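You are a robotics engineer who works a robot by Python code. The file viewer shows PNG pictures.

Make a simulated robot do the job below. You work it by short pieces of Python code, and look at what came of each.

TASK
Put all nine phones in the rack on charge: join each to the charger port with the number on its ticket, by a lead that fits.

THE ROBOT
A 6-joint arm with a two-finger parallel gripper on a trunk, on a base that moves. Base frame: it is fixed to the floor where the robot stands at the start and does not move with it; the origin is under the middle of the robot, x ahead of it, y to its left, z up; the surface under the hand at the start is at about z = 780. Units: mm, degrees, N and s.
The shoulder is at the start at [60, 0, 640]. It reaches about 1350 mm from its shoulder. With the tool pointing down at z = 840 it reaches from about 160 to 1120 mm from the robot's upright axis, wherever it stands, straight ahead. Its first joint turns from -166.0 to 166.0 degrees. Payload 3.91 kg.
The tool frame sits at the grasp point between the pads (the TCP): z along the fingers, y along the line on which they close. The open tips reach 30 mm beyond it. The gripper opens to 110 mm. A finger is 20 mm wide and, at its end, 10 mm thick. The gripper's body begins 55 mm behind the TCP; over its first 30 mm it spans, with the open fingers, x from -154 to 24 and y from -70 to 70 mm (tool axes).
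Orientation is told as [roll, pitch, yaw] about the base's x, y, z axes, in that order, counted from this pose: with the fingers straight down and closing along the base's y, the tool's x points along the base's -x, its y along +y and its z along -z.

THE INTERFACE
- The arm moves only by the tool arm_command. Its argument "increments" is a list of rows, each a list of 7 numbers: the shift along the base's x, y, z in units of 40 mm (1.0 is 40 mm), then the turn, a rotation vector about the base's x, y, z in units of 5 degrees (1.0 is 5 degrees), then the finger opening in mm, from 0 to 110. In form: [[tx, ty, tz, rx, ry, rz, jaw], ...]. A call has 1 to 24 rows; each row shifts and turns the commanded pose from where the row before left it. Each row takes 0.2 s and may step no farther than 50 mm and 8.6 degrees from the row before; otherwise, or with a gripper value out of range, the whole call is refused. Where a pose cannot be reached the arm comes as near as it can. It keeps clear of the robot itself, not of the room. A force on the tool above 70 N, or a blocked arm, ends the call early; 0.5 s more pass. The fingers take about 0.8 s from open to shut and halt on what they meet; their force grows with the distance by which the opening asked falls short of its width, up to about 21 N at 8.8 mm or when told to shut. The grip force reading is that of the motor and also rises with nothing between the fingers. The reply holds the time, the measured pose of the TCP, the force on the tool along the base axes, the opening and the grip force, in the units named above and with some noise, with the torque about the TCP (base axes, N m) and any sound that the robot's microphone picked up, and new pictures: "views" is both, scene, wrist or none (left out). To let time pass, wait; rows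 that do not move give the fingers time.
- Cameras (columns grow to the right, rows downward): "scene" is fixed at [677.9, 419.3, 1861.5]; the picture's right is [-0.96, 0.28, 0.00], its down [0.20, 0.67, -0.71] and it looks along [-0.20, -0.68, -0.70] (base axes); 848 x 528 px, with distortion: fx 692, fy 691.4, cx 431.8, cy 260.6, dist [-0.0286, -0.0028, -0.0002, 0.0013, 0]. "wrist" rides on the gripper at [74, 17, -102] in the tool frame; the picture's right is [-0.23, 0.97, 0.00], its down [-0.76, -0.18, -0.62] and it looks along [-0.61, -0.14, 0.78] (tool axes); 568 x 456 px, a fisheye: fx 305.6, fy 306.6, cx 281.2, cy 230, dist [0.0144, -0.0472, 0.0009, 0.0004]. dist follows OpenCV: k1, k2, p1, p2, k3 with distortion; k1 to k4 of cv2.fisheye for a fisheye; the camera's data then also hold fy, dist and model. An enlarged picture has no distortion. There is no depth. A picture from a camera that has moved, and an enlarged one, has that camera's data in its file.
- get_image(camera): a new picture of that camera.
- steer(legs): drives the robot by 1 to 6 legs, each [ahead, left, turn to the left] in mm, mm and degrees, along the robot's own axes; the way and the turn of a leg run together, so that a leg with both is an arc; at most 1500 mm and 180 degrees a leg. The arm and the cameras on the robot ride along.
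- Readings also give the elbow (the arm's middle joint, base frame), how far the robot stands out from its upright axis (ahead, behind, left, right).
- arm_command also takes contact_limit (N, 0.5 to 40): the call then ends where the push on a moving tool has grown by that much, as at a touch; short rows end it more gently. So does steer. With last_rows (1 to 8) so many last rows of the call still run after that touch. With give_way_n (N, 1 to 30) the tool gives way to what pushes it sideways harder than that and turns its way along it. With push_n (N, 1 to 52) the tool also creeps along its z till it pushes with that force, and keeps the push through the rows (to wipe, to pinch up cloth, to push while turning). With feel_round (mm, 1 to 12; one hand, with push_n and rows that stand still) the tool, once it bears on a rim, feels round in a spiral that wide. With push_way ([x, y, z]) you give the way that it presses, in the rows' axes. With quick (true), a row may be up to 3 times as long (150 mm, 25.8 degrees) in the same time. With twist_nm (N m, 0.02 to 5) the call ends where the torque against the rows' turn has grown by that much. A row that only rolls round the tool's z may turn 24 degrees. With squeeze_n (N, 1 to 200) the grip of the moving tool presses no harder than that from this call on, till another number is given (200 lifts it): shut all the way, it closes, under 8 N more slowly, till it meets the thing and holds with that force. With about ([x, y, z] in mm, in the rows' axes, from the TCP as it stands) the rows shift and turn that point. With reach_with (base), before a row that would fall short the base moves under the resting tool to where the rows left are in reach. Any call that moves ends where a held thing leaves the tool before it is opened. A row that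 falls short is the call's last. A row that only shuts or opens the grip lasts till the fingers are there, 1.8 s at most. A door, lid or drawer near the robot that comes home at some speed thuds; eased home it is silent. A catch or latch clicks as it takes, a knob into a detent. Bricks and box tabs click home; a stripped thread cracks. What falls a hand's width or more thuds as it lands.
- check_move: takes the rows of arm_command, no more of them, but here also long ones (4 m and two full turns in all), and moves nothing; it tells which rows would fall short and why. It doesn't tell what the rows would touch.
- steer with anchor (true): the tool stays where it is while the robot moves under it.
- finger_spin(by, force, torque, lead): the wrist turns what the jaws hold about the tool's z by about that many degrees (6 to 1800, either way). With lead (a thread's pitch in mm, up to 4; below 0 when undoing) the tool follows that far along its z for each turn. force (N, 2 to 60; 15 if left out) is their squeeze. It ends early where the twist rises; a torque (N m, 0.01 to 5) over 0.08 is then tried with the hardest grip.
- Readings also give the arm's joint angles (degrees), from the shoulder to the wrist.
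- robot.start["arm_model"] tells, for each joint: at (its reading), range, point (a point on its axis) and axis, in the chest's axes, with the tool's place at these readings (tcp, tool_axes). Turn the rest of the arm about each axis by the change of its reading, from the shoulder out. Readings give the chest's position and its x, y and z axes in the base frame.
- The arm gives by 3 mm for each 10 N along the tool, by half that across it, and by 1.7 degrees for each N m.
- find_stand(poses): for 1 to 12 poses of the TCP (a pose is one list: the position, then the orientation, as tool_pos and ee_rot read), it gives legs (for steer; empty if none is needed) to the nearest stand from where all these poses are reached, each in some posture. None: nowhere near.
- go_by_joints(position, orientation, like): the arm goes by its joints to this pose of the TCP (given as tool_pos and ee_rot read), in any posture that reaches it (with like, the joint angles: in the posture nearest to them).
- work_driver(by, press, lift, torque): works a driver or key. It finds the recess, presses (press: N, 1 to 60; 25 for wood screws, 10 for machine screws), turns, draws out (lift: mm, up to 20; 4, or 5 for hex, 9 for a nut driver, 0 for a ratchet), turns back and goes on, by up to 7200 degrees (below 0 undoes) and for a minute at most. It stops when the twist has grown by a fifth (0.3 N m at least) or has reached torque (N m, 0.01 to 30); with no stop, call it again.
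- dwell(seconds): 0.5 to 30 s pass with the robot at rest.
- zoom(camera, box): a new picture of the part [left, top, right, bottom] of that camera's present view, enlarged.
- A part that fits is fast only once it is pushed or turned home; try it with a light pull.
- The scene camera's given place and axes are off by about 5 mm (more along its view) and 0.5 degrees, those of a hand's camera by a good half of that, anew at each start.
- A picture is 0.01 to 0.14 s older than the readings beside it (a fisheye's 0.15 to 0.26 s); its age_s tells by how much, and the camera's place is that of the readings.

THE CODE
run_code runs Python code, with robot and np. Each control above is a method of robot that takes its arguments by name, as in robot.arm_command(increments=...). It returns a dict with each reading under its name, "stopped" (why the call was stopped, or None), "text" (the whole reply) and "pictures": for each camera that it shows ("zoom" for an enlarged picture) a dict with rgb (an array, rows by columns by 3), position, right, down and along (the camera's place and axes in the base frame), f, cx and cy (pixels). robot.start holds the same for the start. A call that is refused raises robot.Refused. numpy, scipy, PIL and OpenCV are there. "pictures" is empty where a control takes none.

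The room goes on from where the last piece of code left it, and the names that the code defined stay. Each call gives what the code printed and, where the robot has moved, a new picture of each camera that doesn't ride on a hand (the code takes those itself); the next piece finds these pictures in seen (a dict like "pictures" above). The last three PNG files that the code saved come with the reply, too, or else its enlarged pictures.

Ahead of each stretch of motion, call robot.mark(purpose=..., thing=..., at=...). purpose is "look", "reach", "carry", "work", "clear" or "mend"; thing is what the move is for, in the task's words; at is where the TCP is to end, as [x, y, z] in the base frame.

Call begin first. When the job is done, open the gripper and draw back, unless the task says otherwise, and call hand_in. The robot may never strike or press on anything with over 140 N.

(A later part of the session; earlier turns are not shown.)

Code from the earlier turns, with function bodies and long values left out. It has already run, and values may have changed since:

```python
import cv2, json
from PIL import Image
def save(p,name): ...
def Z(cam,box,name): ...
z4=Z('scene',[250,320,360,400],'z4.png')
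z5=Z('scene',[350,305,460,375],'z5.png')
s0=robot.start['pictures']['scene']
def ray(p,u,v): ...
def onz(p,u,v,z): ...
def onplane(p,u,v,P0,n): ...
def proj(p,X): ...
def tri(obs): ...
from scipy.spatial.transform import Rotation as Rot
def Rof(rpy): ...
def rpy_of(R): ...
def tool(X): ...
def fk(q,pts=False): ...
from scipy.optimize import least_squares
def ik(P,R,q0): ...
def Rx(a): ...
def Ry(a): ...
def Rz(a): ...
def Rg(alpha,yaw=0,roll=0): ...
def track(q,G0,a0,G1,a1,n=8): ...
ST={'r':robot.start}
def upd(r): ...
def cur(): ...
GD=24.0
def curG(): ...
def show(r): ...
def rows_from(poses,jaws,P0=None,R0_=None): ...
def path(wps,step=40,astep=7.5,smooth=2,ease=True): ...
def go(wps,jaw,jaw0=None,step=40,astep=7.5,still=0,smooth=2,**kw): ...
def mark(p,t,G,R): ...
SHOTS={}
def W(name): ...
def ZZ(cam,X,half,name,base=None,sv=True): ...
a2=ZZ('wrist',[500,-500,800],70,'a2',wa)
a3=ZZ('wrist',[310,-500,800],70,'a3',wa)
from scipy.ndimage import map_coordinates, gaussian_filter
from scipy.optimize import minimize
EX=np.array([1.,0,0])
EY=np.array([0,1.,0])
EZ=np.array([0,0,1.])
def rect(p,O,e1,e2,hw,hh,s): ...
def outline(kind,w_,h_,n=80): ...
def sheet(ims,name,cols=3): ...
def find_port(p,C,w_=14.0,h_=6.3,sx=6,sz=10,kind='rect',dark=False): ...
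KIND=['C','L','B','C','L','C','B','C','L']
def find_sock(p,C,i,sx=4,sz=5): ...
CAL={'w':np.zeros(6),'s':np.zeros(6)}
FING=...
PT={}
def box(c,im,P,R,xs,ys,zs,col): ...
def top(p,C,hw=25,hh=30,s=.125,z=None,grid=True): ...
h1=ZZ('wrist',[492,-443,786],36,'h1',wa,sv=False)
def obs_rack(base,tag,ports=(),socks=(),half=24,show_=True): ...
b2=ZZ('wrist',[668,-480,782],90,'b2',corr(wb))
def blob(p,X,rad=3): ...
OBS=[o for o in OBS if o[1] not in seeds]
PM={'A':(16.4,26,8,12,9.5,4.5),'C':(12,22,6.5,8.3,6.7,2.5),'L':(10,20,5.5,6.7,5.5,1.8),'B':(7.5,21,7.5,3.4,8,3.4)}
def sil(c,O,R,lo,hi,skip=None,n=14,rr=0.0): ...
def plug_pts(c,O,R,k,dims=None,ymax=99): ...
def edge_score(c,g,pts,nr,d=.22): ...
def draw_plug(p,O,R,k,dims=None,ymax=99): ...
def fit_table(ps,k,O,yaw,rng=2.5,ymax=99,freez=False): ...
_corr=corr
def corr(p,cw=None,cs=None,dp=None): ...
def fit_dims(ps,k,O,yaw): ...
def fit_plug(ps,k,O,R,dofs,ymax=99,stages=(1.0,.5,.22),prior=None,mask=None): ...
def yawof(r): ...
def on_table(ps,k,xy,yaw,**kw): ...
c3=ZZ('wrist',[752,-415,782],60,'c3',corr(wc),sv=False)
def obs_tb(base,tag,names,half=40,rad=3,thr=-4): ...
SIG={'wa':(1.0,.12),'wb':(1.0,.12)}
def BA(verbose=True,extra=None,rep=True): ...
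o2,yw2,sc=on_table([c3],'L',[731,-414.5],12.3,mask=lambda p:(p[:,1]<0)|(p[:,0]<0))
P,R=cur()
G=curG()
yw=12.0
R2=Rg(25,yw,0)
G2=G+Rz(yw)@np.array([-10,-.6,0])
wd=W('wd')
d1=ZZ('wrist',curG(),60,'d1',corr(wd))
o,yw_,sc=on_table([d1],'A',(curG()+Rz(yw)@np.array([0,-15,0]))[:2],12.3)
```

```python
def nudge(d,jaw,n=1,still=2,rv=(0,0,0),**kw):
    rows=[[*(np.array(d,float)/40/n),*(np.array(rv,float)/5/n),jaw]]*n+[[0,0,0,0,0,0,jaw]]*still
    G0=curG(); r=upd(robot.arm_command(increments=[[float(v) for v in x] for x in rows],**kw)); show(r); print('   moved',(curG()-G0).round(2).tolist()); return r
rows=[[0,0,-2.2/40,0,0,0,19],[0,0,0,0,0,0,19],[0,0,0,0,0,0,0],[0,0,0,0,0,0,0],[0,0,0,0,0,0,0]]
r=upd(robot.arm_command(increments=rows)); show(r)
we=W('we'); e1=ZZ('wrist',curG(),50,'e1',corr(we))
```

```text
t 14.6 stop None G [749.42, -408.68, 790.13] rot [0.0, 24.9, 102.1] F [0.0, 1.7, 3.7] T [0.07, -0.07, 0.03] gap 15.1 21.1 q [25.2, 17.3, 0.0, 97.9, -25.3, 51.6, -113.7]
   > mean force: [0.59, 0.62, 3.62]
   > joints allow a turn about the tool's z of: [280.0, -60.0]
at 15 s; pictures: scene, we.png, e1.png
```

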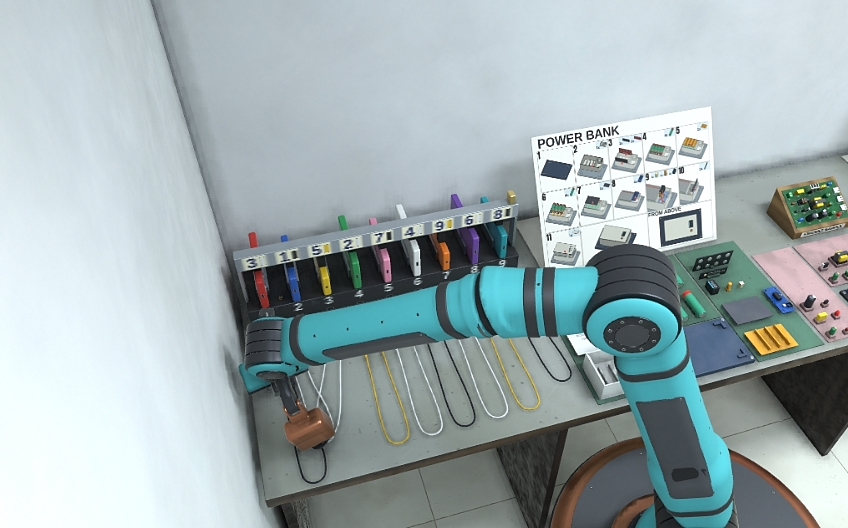

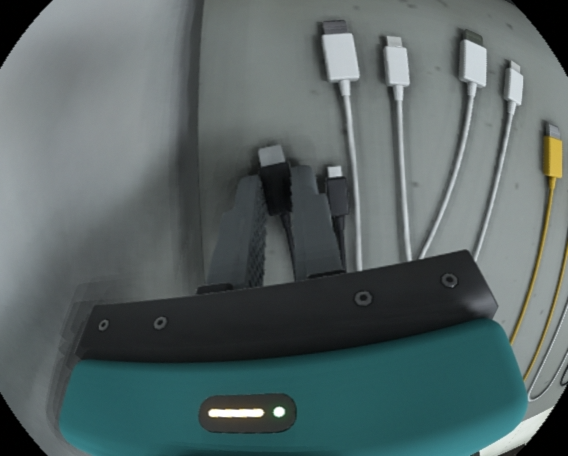

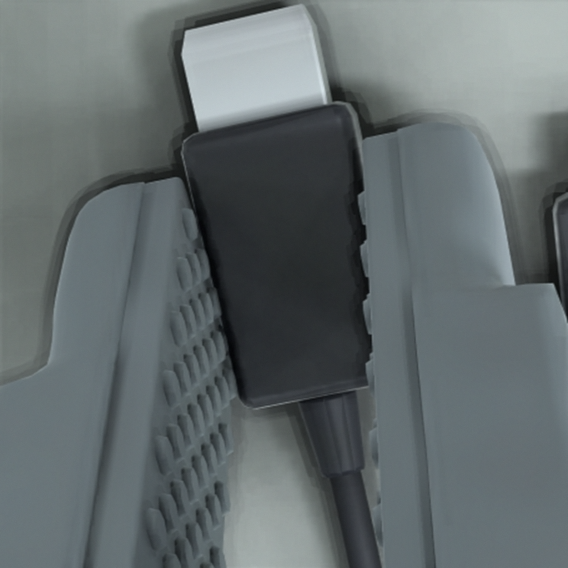

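```python
we['tag']='we'; e1['tag']='we'
obs_tb(we,'we',['tb6','tb7','tb9','tb10','tb2'])
CAL['tz0']=(780.3,.3)
FING0=list(FING); FING=[(s,(p[0],np.sign(p[1])*(abs(p[1])+.5),p[2]),uv) for s,p,uv in FING0]
BA(); tz=CAL['tz']
def inhand_table(p,k,along=14.5):
    P,R=p['tcp']; G=P+GD*R[:,2]; yw=np.degrees(np.arctan2(-R[1,1],-R[0,1]))
    o,y_,sc=on_table([p],k,(G+Rz(yw)@np.array([0,-along,0]))[:2],yw,mask=lambda q:(q[:,1]<3)|(q[:,0]>0)|(q[:,1]>PM[k][1]-1))
    print('on table',o.round(2).tolist(),'yaw',round(y_,1),'tool yaw',round(yw,1),'sc',round(float(sc),1),'G-o',((G-o)@Rz(yw)).round(2).tolist())
    return o,Rz(y_)
o,r_=inhand_table(e1,'A')
Image.fromarray(draw_plug(e1,o,r_,'A')).save('d.png')
def to_cam(p,o,r):
    c=corr(p); A=np.array([c['right'],c['down'],c['along']]).T; return A.T@(o-c['position']),A.T@r
def from_cam(p,h):
    c=corr(p); A=np.array([c['right'],c['down'],c['along']]).T; return c['position']+A@h[0],A@h[1]
HELD=to_cam(e1,o,r_); print(HELD[0])
```

```text
tb6 [-0.3, 0.15, 0.0] -8.3
tb7 [-0.16, -0.3, 0.0] -11.5
tb9 [-0.15, 0.15, 0.0] -9.6
tb10 [-0.0, -0.3, 0.0] -9.0
tb2 [-0.3, 0.15, 0.0] -8.0
cost 17.6 n 255 cw [0.65, -1.14, -4.21, -0.06, 0.26, -0.12] [0.38, 0.6, 0.66, 0.15, 0.11, 0.14] cs [-3.3, -4.39, -8.59, 0.45, -0.31, 0.23] tz 780.17 0.3 fg [0.  0.5]
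1 [740.64, -551.97, 798.86] [740.66, -552.09, 874.89]
5 [492.45, -551.93, 798.86] [492.5, -552.01, 871.02]
9 [244.18, -551.96, 798.86] [244.14, -552.15, 870.82]
{'w0': [-0.01, 0.05, 0.01, 0.02, -0.0, 0.01], 'wa': [0.36, -0.31, 0.51, 0.03, -0.08, 0.03], 'wb': [-0.97, 0.44, -0.24, 0.03, 0.04, -0.04], 'wc': [0.11, -0.05, 0.01, -0.0, -0.01, 0.01], 'we': [-0.05, 0.0, 0.11, -0.01, 0.01, -0.01]}
on table [751.85, -422.91, 784.17] yaw 13.2 tool yaw 12.1 sc 8.6 G-o [0.6, 14.42, 5.97]
[ -3.8 -33.  152.2]
at 15 s; pictures: d.png
```

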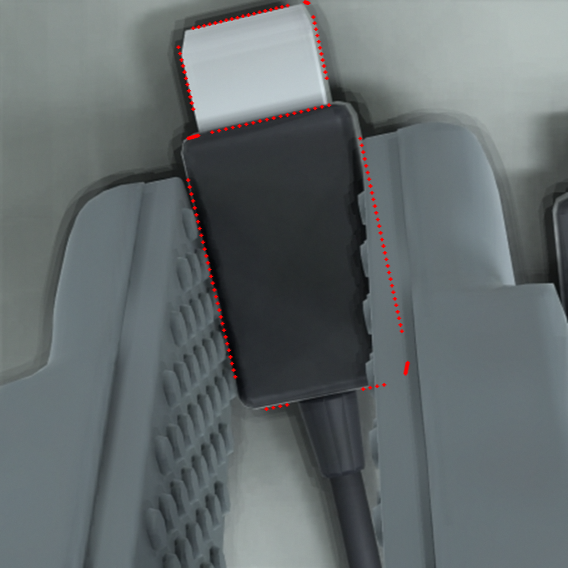

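```python
def held_now(p=None):
    if p is None: p=robot.get_image(camera='wrist')['pictures']['wrist']; p['tcp']=cur()
    return from_cam(p,HELD)
def G_for(o_t,r_t,p=None):
    """G and tool axes that put the held plug at o_t,r_t"""
    o,r=held_now(p); P,R=cur(); D=r_t@r.T; return np.array(o_t)+D@(P+GD*R[:,2]-o),D@R
o_t=PT['port1']+np.array([0,9.2+6,0])
Gt,Rt=G_for(o_t,np.eye(3),we); print(Gt,rpy_of(Rt))
mark('carry','big plug of the black lead to port 1',Gt+np.array([0,-15,0]),Rt)
G=curG()
r=go([(G+np.array([-2,-12,20]),Rg(25,10)),(Gt+np.array([0,25,4]),Rt),(Gt,Rt)],0,step=22,still=4)
wf=W('wf'); wf['tag']='wf'
f_=ZZ('wrist',PT['port1']+np.array([0,14,0]),50,'ff',corr(wf))
```

```text
[ 741.5 -522.4  804.8] [ 0.  24.9 88.9]
t 16.9 stop None G [740.85, -524.52, 802.98] rot [-0.2, 25.2, 88.7] F [0.3, -0.2, -1.0] T [0.01, -0.02, 0.02] gap 15.1 21.0 q [32.1, 22.8, 0.0, 88.4, -25.5, 57.5, -109.1]
   > mean force: [0.31, -0.12, -0.29]
   > joints allow a turn about the tool's z of: [280.0, -60.0]
at 17 s; pictures: scene, wf.png, ff.png
```

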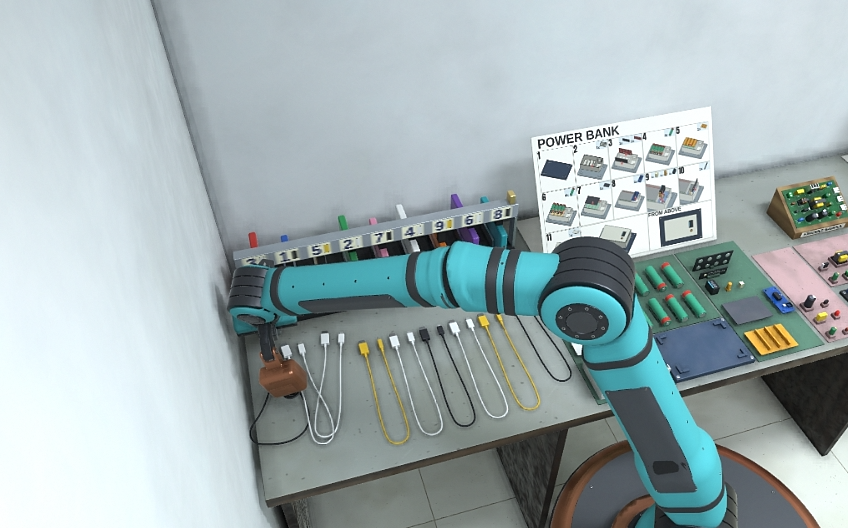

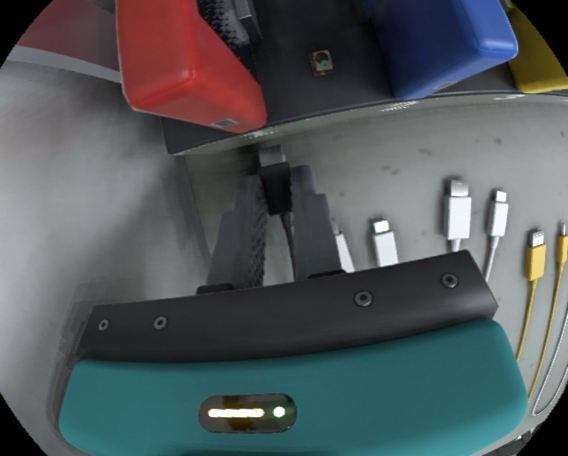

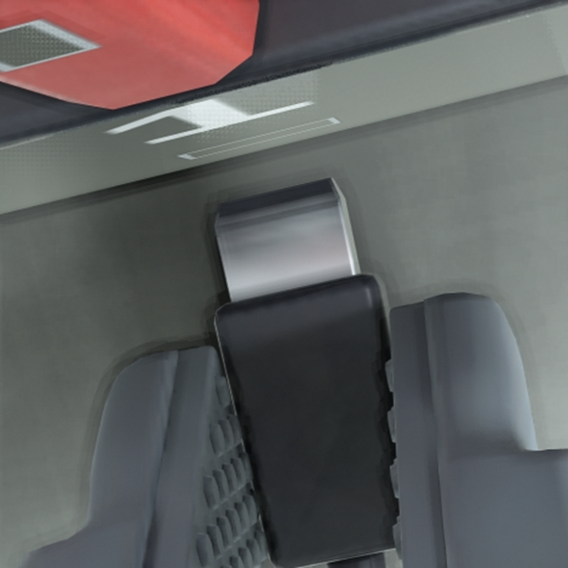

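```python
def obs_rack(base,tag,ports=(),socks=(),half=30,pz=14,sz_=6,add=True):
    ims=[]; got=[]
    for i in ports:
        C=PT[f'port{i}']; nm=f'{tag}_p{i}'; p=ZZ('wrist',C,half,nm,corr(base),sv=False); p['tag']=tag
        X,uv,sz,sc,vis=find_port(corr(p),C,sx=4,sz=pz); ims.append(vis); print('port',i,(X-C).round(2).tolist(),sz.round(2).tolist(),round(sc,2))
        if sc>.45: got.append((nm,f'port{i}',uv,tag))
    for i in socks:
        C=PT[f'sock{i}']; nm=f'{tag}_s{i}'; p=ZZ('wrist',C,half,nm,corr(base),sv=False); p['tag']=tag
        X,uv,sz,sc,vis=find_sock(corr(p),C,i-1,4,sz_); ims.append(vis); print('sock',i,(X-C).round(2).tolist(),sz.round(2).tolist(),round(sc,2))
        if sc>.85: got.append((nm,f'sock{i}',uv,tag))
    if add: OBS.extend(got)
    return ims
obs_tb(wf,'wf',['tb6','tb9','tb10','tb2','tb3'])
ims=obs_rack(wf,'wf',(1,2,3),(1,2))
sheet(ims,'sheet.png',5)
```

```text
tb6 [-0.01, -1.05, 0.0] -7.3
tb9 [0.44, -1.05, 0.0] -9.3
tb10 [0.44, -1.2, 0.0] -7.4
tb2 [0.44, -0.9, 0.0] -7.9
tb3 [0.74, -0.6, 0.0] -12.9
port 1 [-1.97, 0.0, 5.03] [14.31, 5.63] 0.31
port 2 [1.05, 0.0, 3.46] [13.5, 5.65] 0.47
port 3 [2.49, 0.0, 2.45] [13.62, 5.8] 0.43
sock 1 [-0.95, 0.0, 0.25] [3.5, 9.1] 0.89
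sock 2 [0.9, 0.0, 0.27] [3.2, 7.94] 0.97
at 17 s; pictures: sheet.png
```

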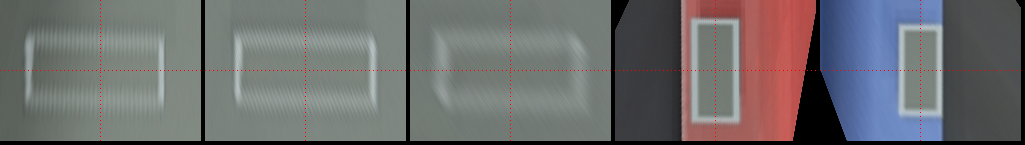

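```python
def find3(p,C,kind,w_,h_,dark,free=('x','y'),rng=(3,3)):
    """outline of known size on the rack face, shifted along two base axes; returns pixel of its middle"""
    c=corr(p); C=np.array(C,float); ppm=p['f']/abs((C-c['position'])@c['along'])
    g=p['rgb'].astype(np.float32); g=g.max(2) if dark else g.mean(2)
    ax=[{'x':EX,'y':EY,'z':EZ}[f] for f in free]
    def pts(d,n=64): o=outline(kind,w_+2*d,h_+2*d,n); return C+o[:,:1]*EX+o[:,1:]*EZ
    def S(gg,P_,sh):
        uv=proj(c,(P_[None]+sh[:,None]).reshape(-1,3)); return map_coordinates(gg,[uv[:,1],uv[:,0]],order=1,mode='nearest').reshape(len(sh),-1)
    gs=gaussian_filter(g,max(.7,.07*ppm))
    def score(x):
        sh=x[:,:1]*ax[0]+x[:,1:]*ax[1]
        if dark: v=S(gs,pts(.3),sh)-S(gs,pts(-.3),sh)
        else: v=S(gs,pts(0),sh)-.5*(S(gs,pts(.75),sh)+S(gs,pts(-.75),sh))
        v=np.sign(v)*np.sqrt(np.abs(v))
        return v.reshape(len(x),4,-1).mean(2)
    x=np.zeros(2)
    for r_,st in ((rng,.12),((.2,.2),.02)):
        a,b=np.meshgrid(np.arange(-r_[0],r_[0]+1e-6,st),np.arange(-r_[1],r_[1]+1e-6,st)); xs=x+np.c_[a.ravel(),b.ravel()]
        s=score(xs); k=s.mean(1).argmax(); x=xs[k]; best=s[k]
    X=C+x[0]*ax[0]+x[1]*ax[1]; uv=proj(c,X)[0]
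    im=p['rgb'].copy()
    for u,v in proj(c,pts(0,32)+(X-C)): cv2.circle(im,(int(round(u*8)),int(round(v*8))),7,(255,0,0),-1,cv2.LINE_AA,3)
    u0,v0=int(np.clip(uv[0]-140,0,im.shape[1]-280)),int(np.clip(uv[1]-80,0,im.shape[0]-160))
    return X,uv,best,im[v0:v0+160,u0:u0+280]
SZ={'C':(3.6,9.65,'rect'),'L':(3.2,8.2,'rect'),'B':(4.55,4.5,'round')}
def pnp(tag,obs,sig=(1.0,.12)):
    def f(d):
        r=[]
        for sh,n,uv,_ in obs:
            p=SHOTS[sh]; c=_corr(p,None,None,d); sg=(.07 if n[:2]!='tb' else .25)*p['f']/abs((PT[n]-c['position'])@c['along'])
            r+=list((proj(c,PT[n])[0]-uv)/sg)
        return np.r_[r,d[:3]/sig[0],d[3:]/sig[1]]
    s=least_squares(f,np.zeros(6),loss='soft_l1',f_scale=1.5); CAL['dp'][tag]=s.x; SIG[tag]=sig
    print('pnp',s.x.round(2).tolist(),'sd',np.sqrt(np.diag(np.linalg.inv(s.jac.T@s.jac)))[:3].round(2).tolist(),'res',{o[1]:s.fun[2*i:2*i+2].round(1).tolist() for i,o in enumerate(obs)})
def locate(base,tag,ports=(),socks=(),tbs=(),free=('x','y'),rng=(3,3),half=30):
    global OBS
    OBS=[o for o in OBS if o[3]!=tag]; CAL['dp'].pop(tag,None); base['tag']=tag; items=[]; ims=[]
    for n in [f'port{i}' for i in ports]+[f'sock{i}' for i in socks]:
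        nm=f'{tag}_{n}'; p=ZZ('wrist',PT[n],half,nm,corr(base),sv=False); p['tag']=tag; items.append((nm,n,p))
    tb=[]
    for n in tbs:
        nm=f'{tag}_{n}'; p=ZZ('wrist',PT[n],40,nm,corr(base),sv=False); p['tag']=tag; uv,d=blob(p,PT[n],3)
        if -30<d<-4: tb.append((nm,n,uv,tag))
    for it in range(2):
        obs=list(tb); ims=[]
        for nm,n,p in items:
            i=int(n[4:]); rg=rng if it==0 else (.6,.6)
            if n[0]=='p': X,uv,sc,im=find3(p,PT[n],'rect',14.0,6.35,False,free,rg)
            else: a,b,k=SZ[KIND[i-1]]; X,uv,sc,im=find3(p,PT[n],k,a,b,True,free,rg)
            ims.append(im)
            if it==0: print(n,(X-PT[n]).round(2).tolist(),sc.round(1).tolist())
            if sc.min()>1.0: obs.append((nm,n,uv,tag))
        if it==0:
            import io,contextlib
            with contextlib.redirect_stdout(io.StringIO()): pnp(tag,obs)
        else: pnp(tag,obs)
    OBS+=obs; return ims
ims=locate(wf,'wf',(1,2,3),(1,2),['tb6','tb9','tb10','tb2','tb3'])
sheet(ims,'sheet.png',3)
f_['tag']='wf'
o,r_=from_cam(f_,HELD); print('held',o-PT['port1'],np.degrees(Rot.from_matrix(r_).as_rotvec()))
HD=[[1,0,0,0,0,0],[0,1,0,0,0,0],[0,0,0,0,0,2.5]]
o,r_,sc,x=fit_plug([f_],'A',o,r_,HD,stages=(.5,.22),mask=lambda q:(q[:,1]<3)|(q[:,0]>0)|(q[:,1]>24.5)); print('refit',(o-PT['port1']).round(2).tolist(),np.degrees(Rot.from_matrix(r_).as_rotvec()),x)
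Image.fromarray(draw_plug(f_,o,r_,'A')).save('d.png')
```

```text
port1 [-0.76, -0.46, 0.0] [1.7000000476837158, 1.7999999523162842, 6.099999904632568, 6.599999904632568]
port2 [0.08, -0.3, 0.0] [1.600000023841858, 1.899999976158142, 5.0, 5.599999904632568]
port3 [0.92, -0.2, 0.0] [1.5, 1.600000023841858, 2.299999952316284, 2.5999999046325684]
sock1 [-0.92, -0.02, 0.0] [3.299999952316284, 4.199999809265137, 6.800000190734863, 6.699999809265137]
sock2 [0.84, -0.04, 0.0] [5.300000190734863, 5.599999904632568, 5.900000095367432, 6.699999809265137]
pnp [0.13, 0.26, 2.28, 0.12, -0.12, 0.09] sd [0.1, 0.11, 0.1] res {'tb6': [1.8, 0.1], 'tb9': [1.5, 0.7], 'tb10': [0.3, -0.4], 'tb2': [0.4, 0.9], 'tb3': [-0.9, 0.5], 'port1': [-0.4, 0.6], 'port2': [0.4, -0.7], 'port3': [-0.6, -0.3], 'sock1': [-0.4, -0.5], 'sock2': [0.3, 0.4]}
held [-0.1 13.9 -0.4] [-0.1 -0.4 -0. ]
refit [-0.24, 13.83, -0.38] [-0.1 -0.4 -0.2] [-0.1 -0.  -0.1]
at 17 s; pictures: sheet.png, d.png
```

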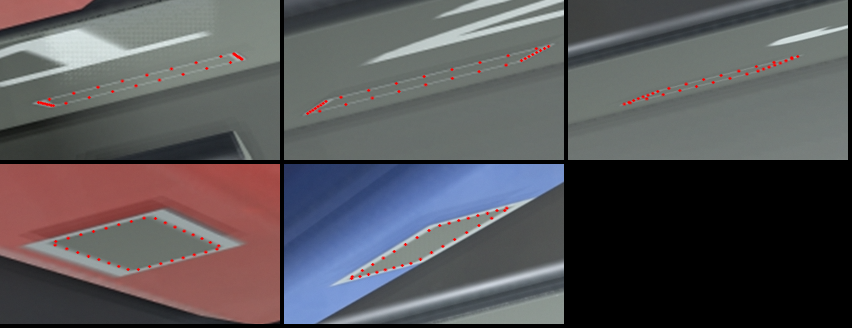

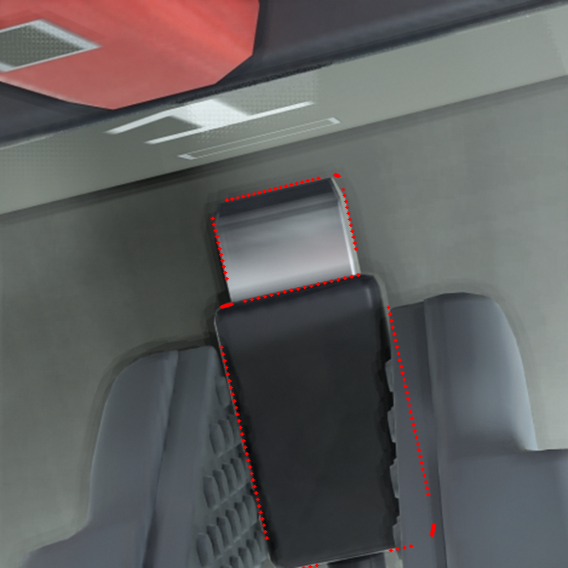

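```python
for k in ('w0','wc','we','wf'): SIG[k]=(1.0,.1)
CAL['tz0']=(780.3,1.0)
BA(); tz=CAL['tz']
o,r_=inhand_table(e1,'A'); HELD=to_cam(e1,o,r_); print(HELD[0])
o,r_=from_cam(f_,HELD)
o,r_,sc,x=fit_plug([f_],'A',o,r_,HD,stages=(.5,.22),mask=lambda q:(q[:,1]<3)|(q[:,0]>0)|(q[:,1]>24.5)); print('refit',(o-PT['port1']).round(2).tolist(),np.degrees(Rot.from_matrix(r_).as_rotvec()),x)
print('port above table',PT['port1'][2]-tz)
sc1=ZZ('scene',[730,-400,790],90,'sc1',corr(s0))
```

```text
cost 20.1 n 281 cw [0.88, -1.29, -3.98, -0.08, 0.17, -0.14] [0.34, 0.59, 0.88, 0.15, 0.09, 0.14] cs [-3.03, -3.28, -9.48, 0.49, -0.3, 0.29] tz 778.93 0.96 fg [0.  0.4]
1 [740.57, -552.63, 797.76] [740.53, -552.59, 873.94]
5 [492.17, -552.26, 797.77] [492.2, -552.29, 869.98]
9 [243.74, -551.98, 797.77] [243.66, -552.15, 869.74]
{'w0': [-0.3, 0.49, 0.01, 0.04, 0.02, 0.02], 'wa': [0.3, -0.26, -0.16, -0.02, -0.0, -0.02], 'wb': [-1.11, 0.28, -0.33, 0.02, 0.05, -0.05], 'wc': [0.48, -0.26, 0.14, -0.01, -0.01, 0.03], 'we': [0.38, -0.05, 0.42, -0.01, -0.01, -0.0], 'wf': [0.21, -0.11, 1.6, 0.04, -0.06, 0.04]}
on table [752.59, -423.05, 782.93] yaw 13.1 tool yaw 12.1 sc 8.8 G-o [-0.09, 14.71, 7.2]
[ -3.9 -33.4 153.5]
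refit [-0.03, 13.85, -1.54] [-0.2 -0.3 -0.3] [-0.1  0.1  0. ]
port above table 18.832802893736698
at 17 s; pictures: sc1.png
```

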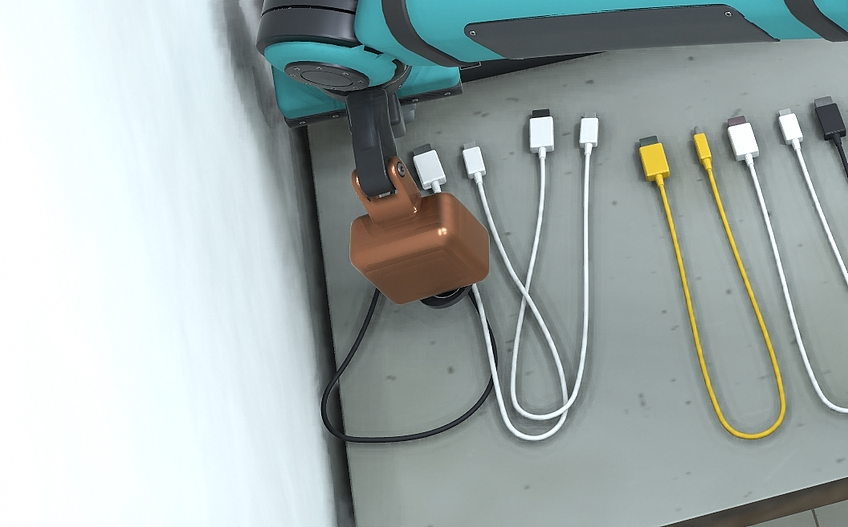

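```python
G0=curG(); mark('work','big plug of the black lead into port 1',G0+np.array([0,-14,1.3]),cur()[1])
rows=[[0,-1.5/40,1.3/40,0,0,0,0]]+[[0,-2.2/40,0,0,0,0,0]]*6+[[0]*7]*2
r=upd(robot.arm_command(increments=rows,contact_limit=6)); show(r); print(curG()-G0)
wg=W('wg'); g_=ZZ('wrist',PT['port1']+np.array([0,8,0]),50,'gg',corr(wg))
```

```text
t 18.8 stop stopped in row 7: the force on the tool changed by as much as was asked; the commanded pose now lies on the row's line, as far along as the tool got G [740.73, -533.36, 804.0] rot [-0.4, 25.3, 88.7] F [1.4, -1.8, -0.3] T [0.0, 0.03, 0.0] gap 15.0 21.1 q [32.5, 23.2, 0.0, 87.6, -25.3, 57.6, -109.8]
   > joints allow a turn about the tool's z of: [280.0, -60.0]
   > stopped in row 7: the force on the tool changed by as much as was asked; the commanded pose now lies on the row's line, as far along as the tool got
[-0.1 -8.8  1. ]
at 19 s; pictures: scene, wg.png, gg.png
```

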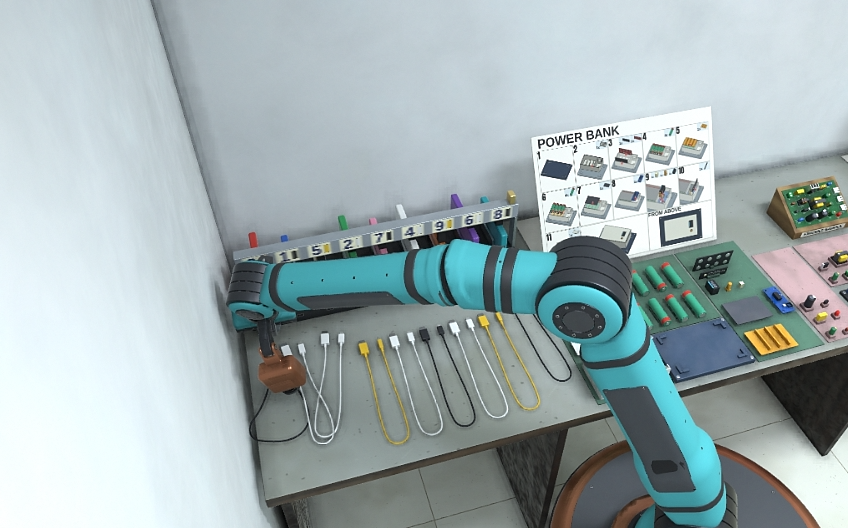

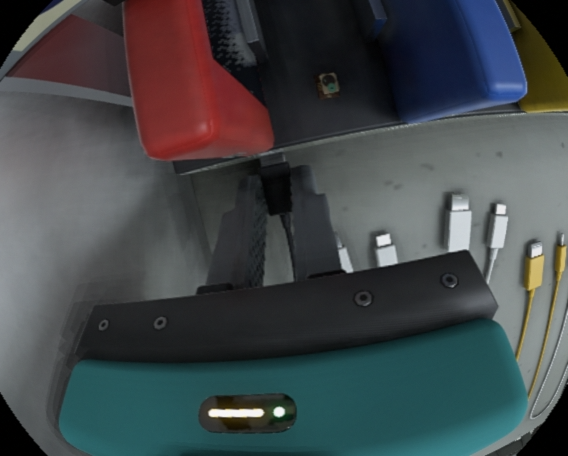

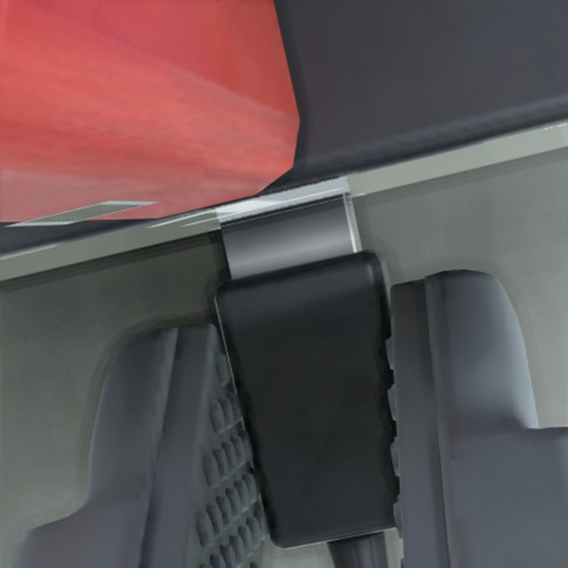

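```python
r=nudge([0,-8,0],0,n=4,still=3)
wg=W('wg'); g_=ZZ('wrist',PT['port1']+np.array([0,8,0]),50,'gg',corr(wg))
```

```text
t 20.3 stop None G [741.01, -538.19, 804.28] rot [0.2, 24.6, 88.8] F [-1.6, 10.2, -1.6] T [0.34, 0.06, -0.02] gap 15.0 21.3 q [33.0, 23.8, 0.0, 86.6, -24.6, 58.5, -110.7]
   > mean force: [-1.99, 9.58, -1.8]
   > joints allow a turn about the tool's z of: [280.0, -60.0]
   > heard: snap
   moved [0.27, -4.83, 0.28]
at 20 s; pictures: scene, wg.png, gg.png
```

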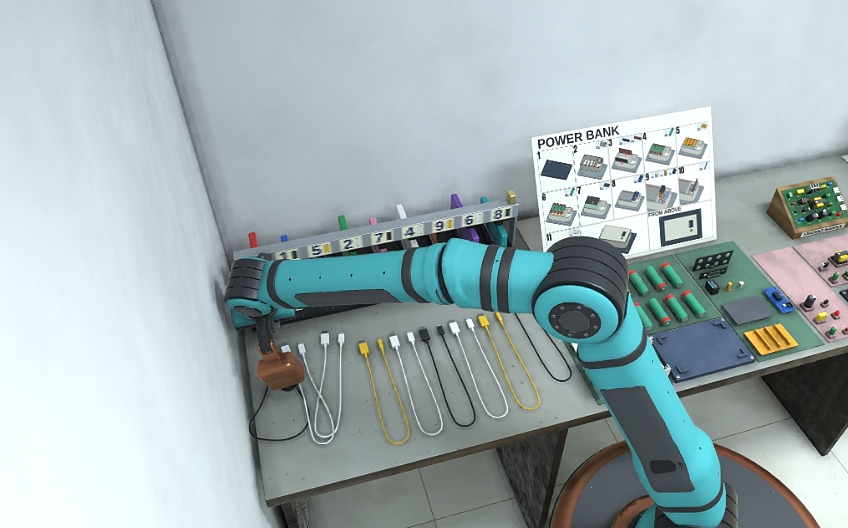

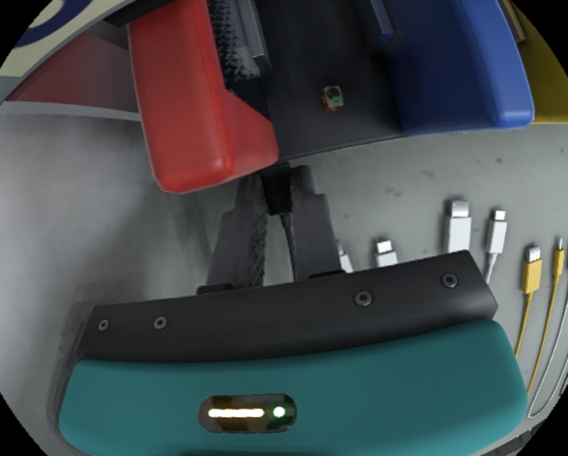

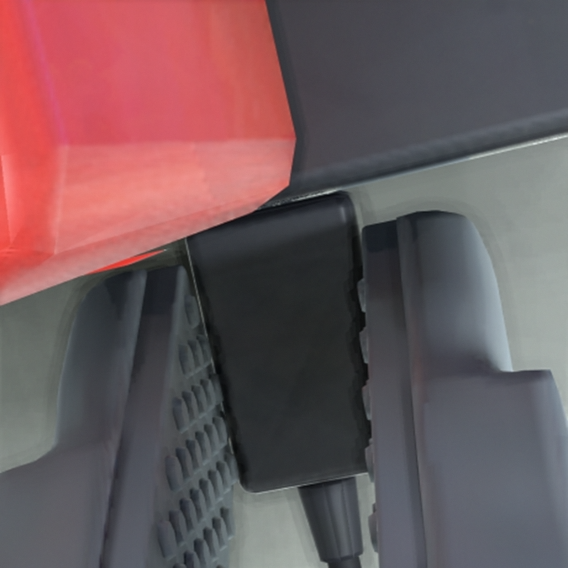

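```python
r=nudge([0.3,4.3,0],0,n=2,still=3)
```

```text
t 21.4 stop None G [741.02, -538.29, 804.12] rot [0.3, 25.4, 88.6] F [-2.6, -2.6, -0.2] T [-0.06, 0.06, -0.11] gap 15.0 20.7 q [32.7, 23.7, 0.0, 86.8, -25.6, 58.3, -109.7]
   > mean force: [-3.59, -1.29, 1.03]
   > joints allow a turn about the tool's z of: [280.0, -60.0]
   moved [0.02, -0.1, -0.16]
at 21 s; pictures: scene
```

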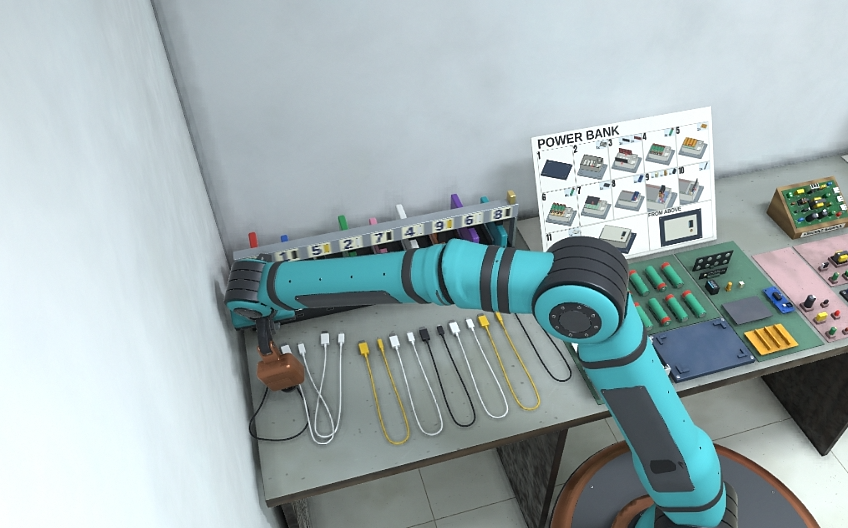

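```python
PM['C']=(11.8,21.2,6.5,8.3,6.7,2.5); PM['B']=(7.5,21,7.5,3.4,8,3.4)
def dims_fit(ps,k,xy,yaw):
    cs=[corr(p) for p in ps]; n=len(ps); z=CAL['tz']
    x=np.r_[xy,yaw,PM[k],np.zeros(2*(n-1))]; d0=np.array(PM[k])
    def poses(x): return [(np.array([x[0],x[1],z+x[5]/2])+(np.r_[x[9+2*(i-1):11+2*(i-1)],0] if i else 0),Rz(x[2])) for i in range(n)]
    for d in (.5,.25):
        gs=[];Ls=[]
        for p,c,(o,r) in zip(ps,cs,poses(x)):
            s_=max(.7,.6*d*p['f']/abs((o-c['position'])@c['along'])); gs.append(gaussian_filter(p['rgb'].astype(np.float32),(s_,s_,0)))
            pts,nr=plug_pts(c,o,r,k,x[3:9]); pl=(pts-o)@r; tip=pl[:,1]<-1; Ls.append((pl,nr@r,tip,x[3:9].copy()))
        def cost(x):
            s=0
            for c,g,(pl,nl,tip,dm),(o,r) in zip(cs,gs,Ls,poses(x)):
                q=np.where(tip[:,None],pl*(x[6:9]/dm[3:]),pl*(x[3:6]/dm[:3])); s-=edge_score(c,g,o+q@r.T,nl@r.T,d)
            return s+.05*np.sum((x[3:9]-d0)**2)
        x=minimize(cost,x,method='Powell',bounds=[(v-2*d-.2,v+2*d+.2) for v in x],options={'xtol':.02,'ftol':1e-3}).x
    return x,poses(x)
tz=CAL['tz']
h4=ZZ('wrist',[689,-478,782],30,'h4',corr(wg),sv=False)
sheet([top(b2,[665,-478,tz+6.5],65,28,.125),top(z4,[665,-478,tz+6.5],65,28,.125)],'sheet.png',1)
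for nm,k,xy,yw in [('A2','A',(720,-489),8),('s2','C',(690,-485),8),('A3','A',(637,-497),-13),('s3','C',(606,-488),-13)]:
    o,y_,sc=on_table([b2],k,xy,yw,stages=(2,1,.5,.25)); print(nm,o,round(y_,1),sc)
x,po=dims_fit([h1,z5,a2],'C',(475.3,-455.5),0); print('C',x.round(2).tolist())
x,po2=dims_fit([h1,z5,a2],'A',(509,-455.5),0); print('A',x.round(2).tolist())
sheet([top(a2,[538,-448,tz+7],18,25,.1),top(z5,[538,-448,tz+7],18,25,.1),top(a3,[290,-448,tz+7],18,25,.1)],'sheet2.png',3)
```

```text
A2 [ 720.6 -492.4  782.9] 7.6 8.629222
s2 [ 689.4 -488.1  782.2] 2.0 9.794129
A3 [ 639.  -500.5  782.9] -8.9 8.762418
s3 [ 606.9 -491.3  782.2] -13.6 9.447148
C [475.33, -455.06, -0.28, 11.82, 21.49, 6.55, 7.97, 6.73, 2.17, -0.1, -0.18, 0.14, -0.1]
A [509.5, -455.08, 0.36, 15.74, 25.44, 7.96, 11.63, 9.25, 2.99, -0.02, 0.13, 0.14, 0.02]
at 21 s; pictures: sheet.png, sheet2.png
```

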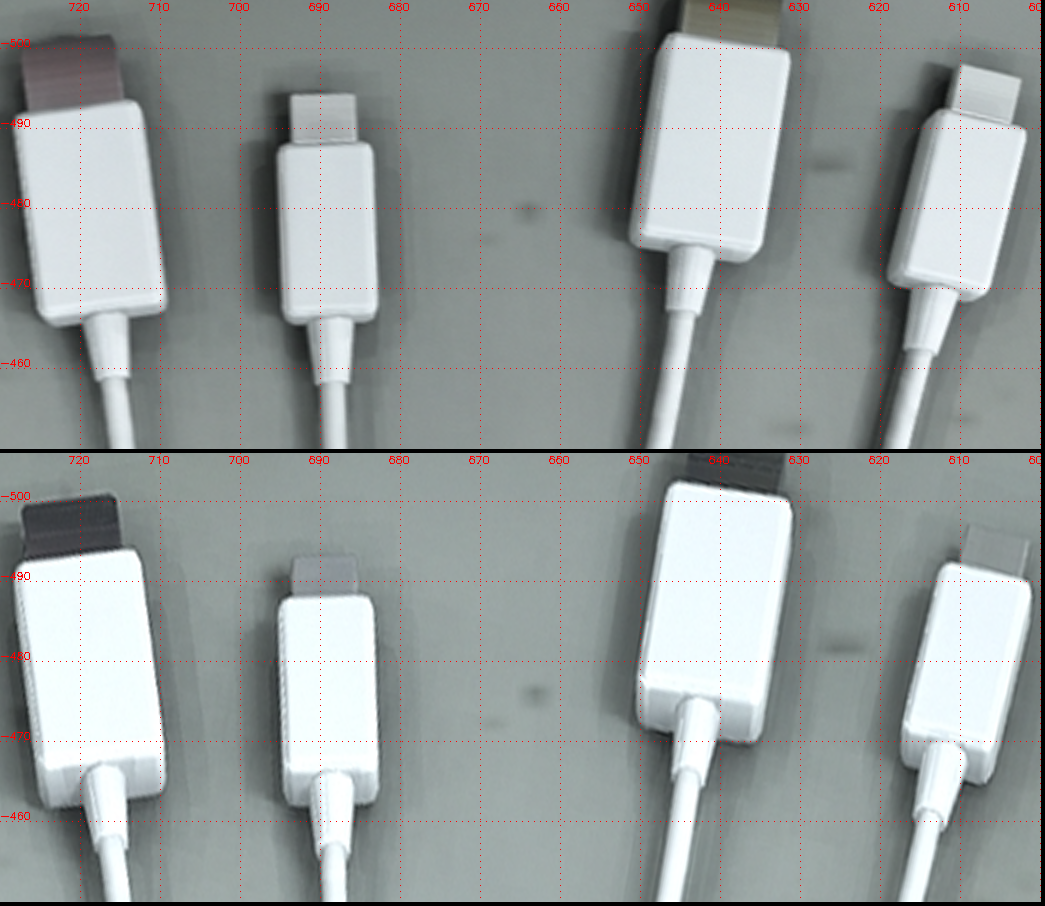

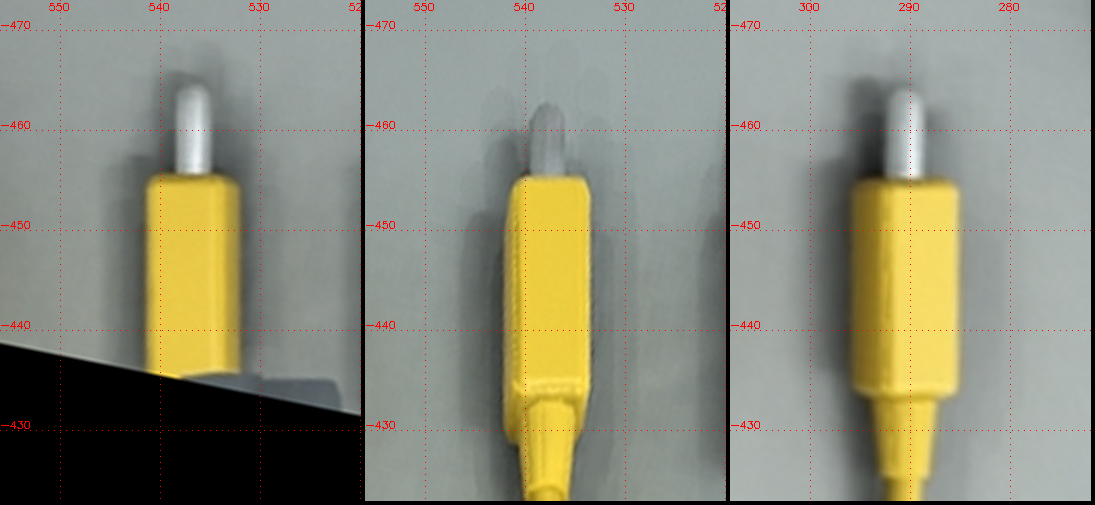

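```python
PM['A']=(15.6,25.5,8.0,11.8,9.2,4.0); PM['C']=(11.8,21.4,6.5,8.0,6.7,2.3); PM['B']=(7.6,21.5,7.6,3.5,9,3.5)
def free_pose():
    P,R=cur(); r=ST['r']; F=np.array(r.get('mean force',r['wrist_force']),float); T=np.array(r['ft_torque'],float)
    if np.linalg.norm(F)>1.5: P=P-.27*F; R=Rot.from_rotvec(-np.radians(1.7*T)).as_matrix()@R
    return P,R
def go(wps,jaw,jaw0=None,step=40,astep=7.5,still=0,smooth=2,pre=(),jaws=None,**kw):
    ps=path(wps,step,astep,smooth); n=len(ps)
    js=[jaw]*n if jaw0 is None else list(np.linspace(jaw0,jaw,n+1)[1:])
    if jaws is not None: js=list(np.interp(np.linspace(0,1,n+1)[1:],*jaws))
    ps+= [ps[-1]]*still; js+=[js[-1]]*still
    rows=[[0,0,0,0,0,0,float(j)] for j in pre]+rows_from(ps,js,*free_pose())
    r=upd(robot.arm_command(increments=rows,**kw)); show(r); print('   off target',(curG()-np.array(wps[-1][0])).round(2).tolist(),np.degrees(Rot.from_matrix(cur()[1]@wps[-1][1].T).as_rotvec()).round(2).tolist(),len(rows),'rows'); return r
ZT=790.2   # G height at which the finger tips touch the table (lean 25)
ALONG={'A':14.5,'C':14.3,'L':13.8,'B':14.3}
def graspG(o,yw,k,z): 
    g=np.array([o[0],o[1],0.])+Rz(yw)@np.array([0,ALONG[k],0]); g[2]=z; return g
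G=curG(); R=cur()[1]; yw=-8.9; Gh=graspG((639,-500.5),yw,'A',803); Rh=Rg(25,yw)
mark('clear','big plug of the black lead in port 1',G+np.array([-3,14,26]),R)
r=go([(G+np.array([-1,10,24]),R)],23,pre=[23],step=25)
mark('reach','big plug of the white lead for port 2',graspG((639,-500.5),yw,'A',ZT),Rh)
r=go([([690,-500,832],Rg(25,-4)),(Gh+np.array([3,0,14]),Rh),(Gh,Rh)],23,step=28,still=3)
w_=W('w3'); w_['tag']='w3'
```

```text
t 23.2 stop None G [739.13, -525.49, 827.72] rot [0.0, 25.4, 88.5] F [-0.3, 0.0, -0.4] T [-0.01, -0.03, 0.04] gap 23.1 0.1 q [32.1, 22.3, 0.0, 86.4, -25.3, 60.1, -109.8]
   > joints allow a turn about the tool's z of: [280.0, -60.0]
   off target [-0.89, 2.8, -0.4] [-0.01, -0.27, 0.03] 2 rows
t 25.0 stop None G [642.41, -485.86, 803.73] rot [0.3, 24.9, 81.1] F [0.0, 0.7, -0.2] T [-0.02, 0.01, -0.02] gap 23.1 0.0 q [33.2, 14.7, 0.0, 100.1, -27.2, 57.6, -101.0]
   > mean force: [-0.04, -0.11, -0.29]
   > joints allow a turn about the tool's z of: [270.0, -70.0]
   off target [1.17, 0.31, 0.73] [0.14, 0.25, -0.13] 9 rows
at 25 s; pictures: scene, w3.png
```

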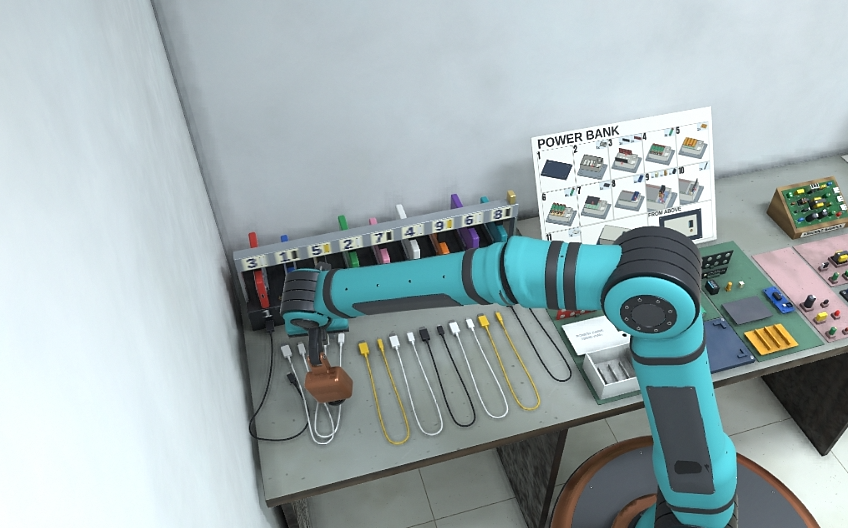

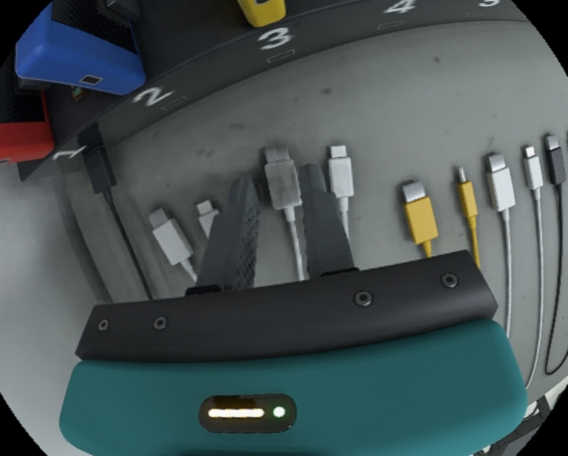

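```python
ims=locate(w_,'w3',(2,3,4,5),(2,3),['tb2','tb3','tb1','tb9'],free=('x','z'),rng=(2.5,5))
def look_plug(base,k,xy,yw,half=50,mask=None,name='pl'):
    p=ZZ('wrist',np.r_[xy,CAL['tz']+4]+Rz(yw)@np.array([0,8,0]),half,name+'_'+base['tag'],corr(base),sv=False); p['tag']=base['tag']
    o,y_,sc=on_table([p],k,xy,yw,stages=(2,1,.5,.25),mask=mask); print('plug',o.round(2).tolist(),round(y_,1),round(float(sc),1))
    return p,o,y_
def dpos(tag):
    """true minus read place of G in that picture"""
    d=CAL['dp'].get(tag,np.zeros(6)); P,R=cur(); return d[:3]+np.cross(np.radians(d[3:]),R@np.array([-74,-17,126]))
p,o,yw=look_plug(w_,'A',(639,-500.5),-8.9)
print('dpos',dpos('w3'),'G-o',(curG()+dpos('w3')-o)@Rz(yw))
k1=ZZ('scene',[741,-535,798],30,'k1',corr(s0),sv=False)
sheet([draw_plug(p,o,Rz(yw),'A'),k1['rgb']],'d.png',2)
sc1=ZZ('scene',[730,-400,790],70,'sc1',corr(s0))
```

```text
port2 [1.16, 0.0, -3.88] [8.300000190734863, 8.899999618530273, 9.399999618530273, 9.300000190734863]
port3 [-0.16, 0.0, -3.54] [8.399999618530273, 9.0, 9.600000381469727, 9.5]
port4 [-1.38, 0.0, -3.24] [7.5, 8.0, 8.399999618530273, 8.300000190734863]
port5 [-2.4, 0.0, -2.9] [6.099999904632568, 6.599999904632568, 6.099999904632568, 6.5]
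sock2 [1.28, 0.0, -2.32] [11.300000190734863, 11.399999618530273, 11.5, 11.399999618530273]
sock3 [-0.04, 0.0, -2.14] [6.300000190734863, 2.5999999046325684, 9.5, 9.5]
pnp [-0.19, -0.96, 0.37, -0.05, -0.12, -0.07] sd [0.13, 0.14, 0.08] res {'tb2': [-0.3, 0.2], 'tb3': [-0.1, 0.4], 'tb1': [0.7, -0.4], 'tb9': [-0.2, -0.5], 'port2': [0.2, 0.1], 'port3': [0.2, -0.0], 'port4': [0.3, -0.3], 'port5': [-0.4, 0.1], 'sock2': [-0.5, -0.4], 'sock3': [0.3, 0.7]}
plug [638.78, -500.79, 782.93] -8.7 9.8
dpos [ 0.1 -1.1  0.4] G-o [ 1.6 14.2 21.2]
at 25 s; pictures: d.png, sc1.png
```

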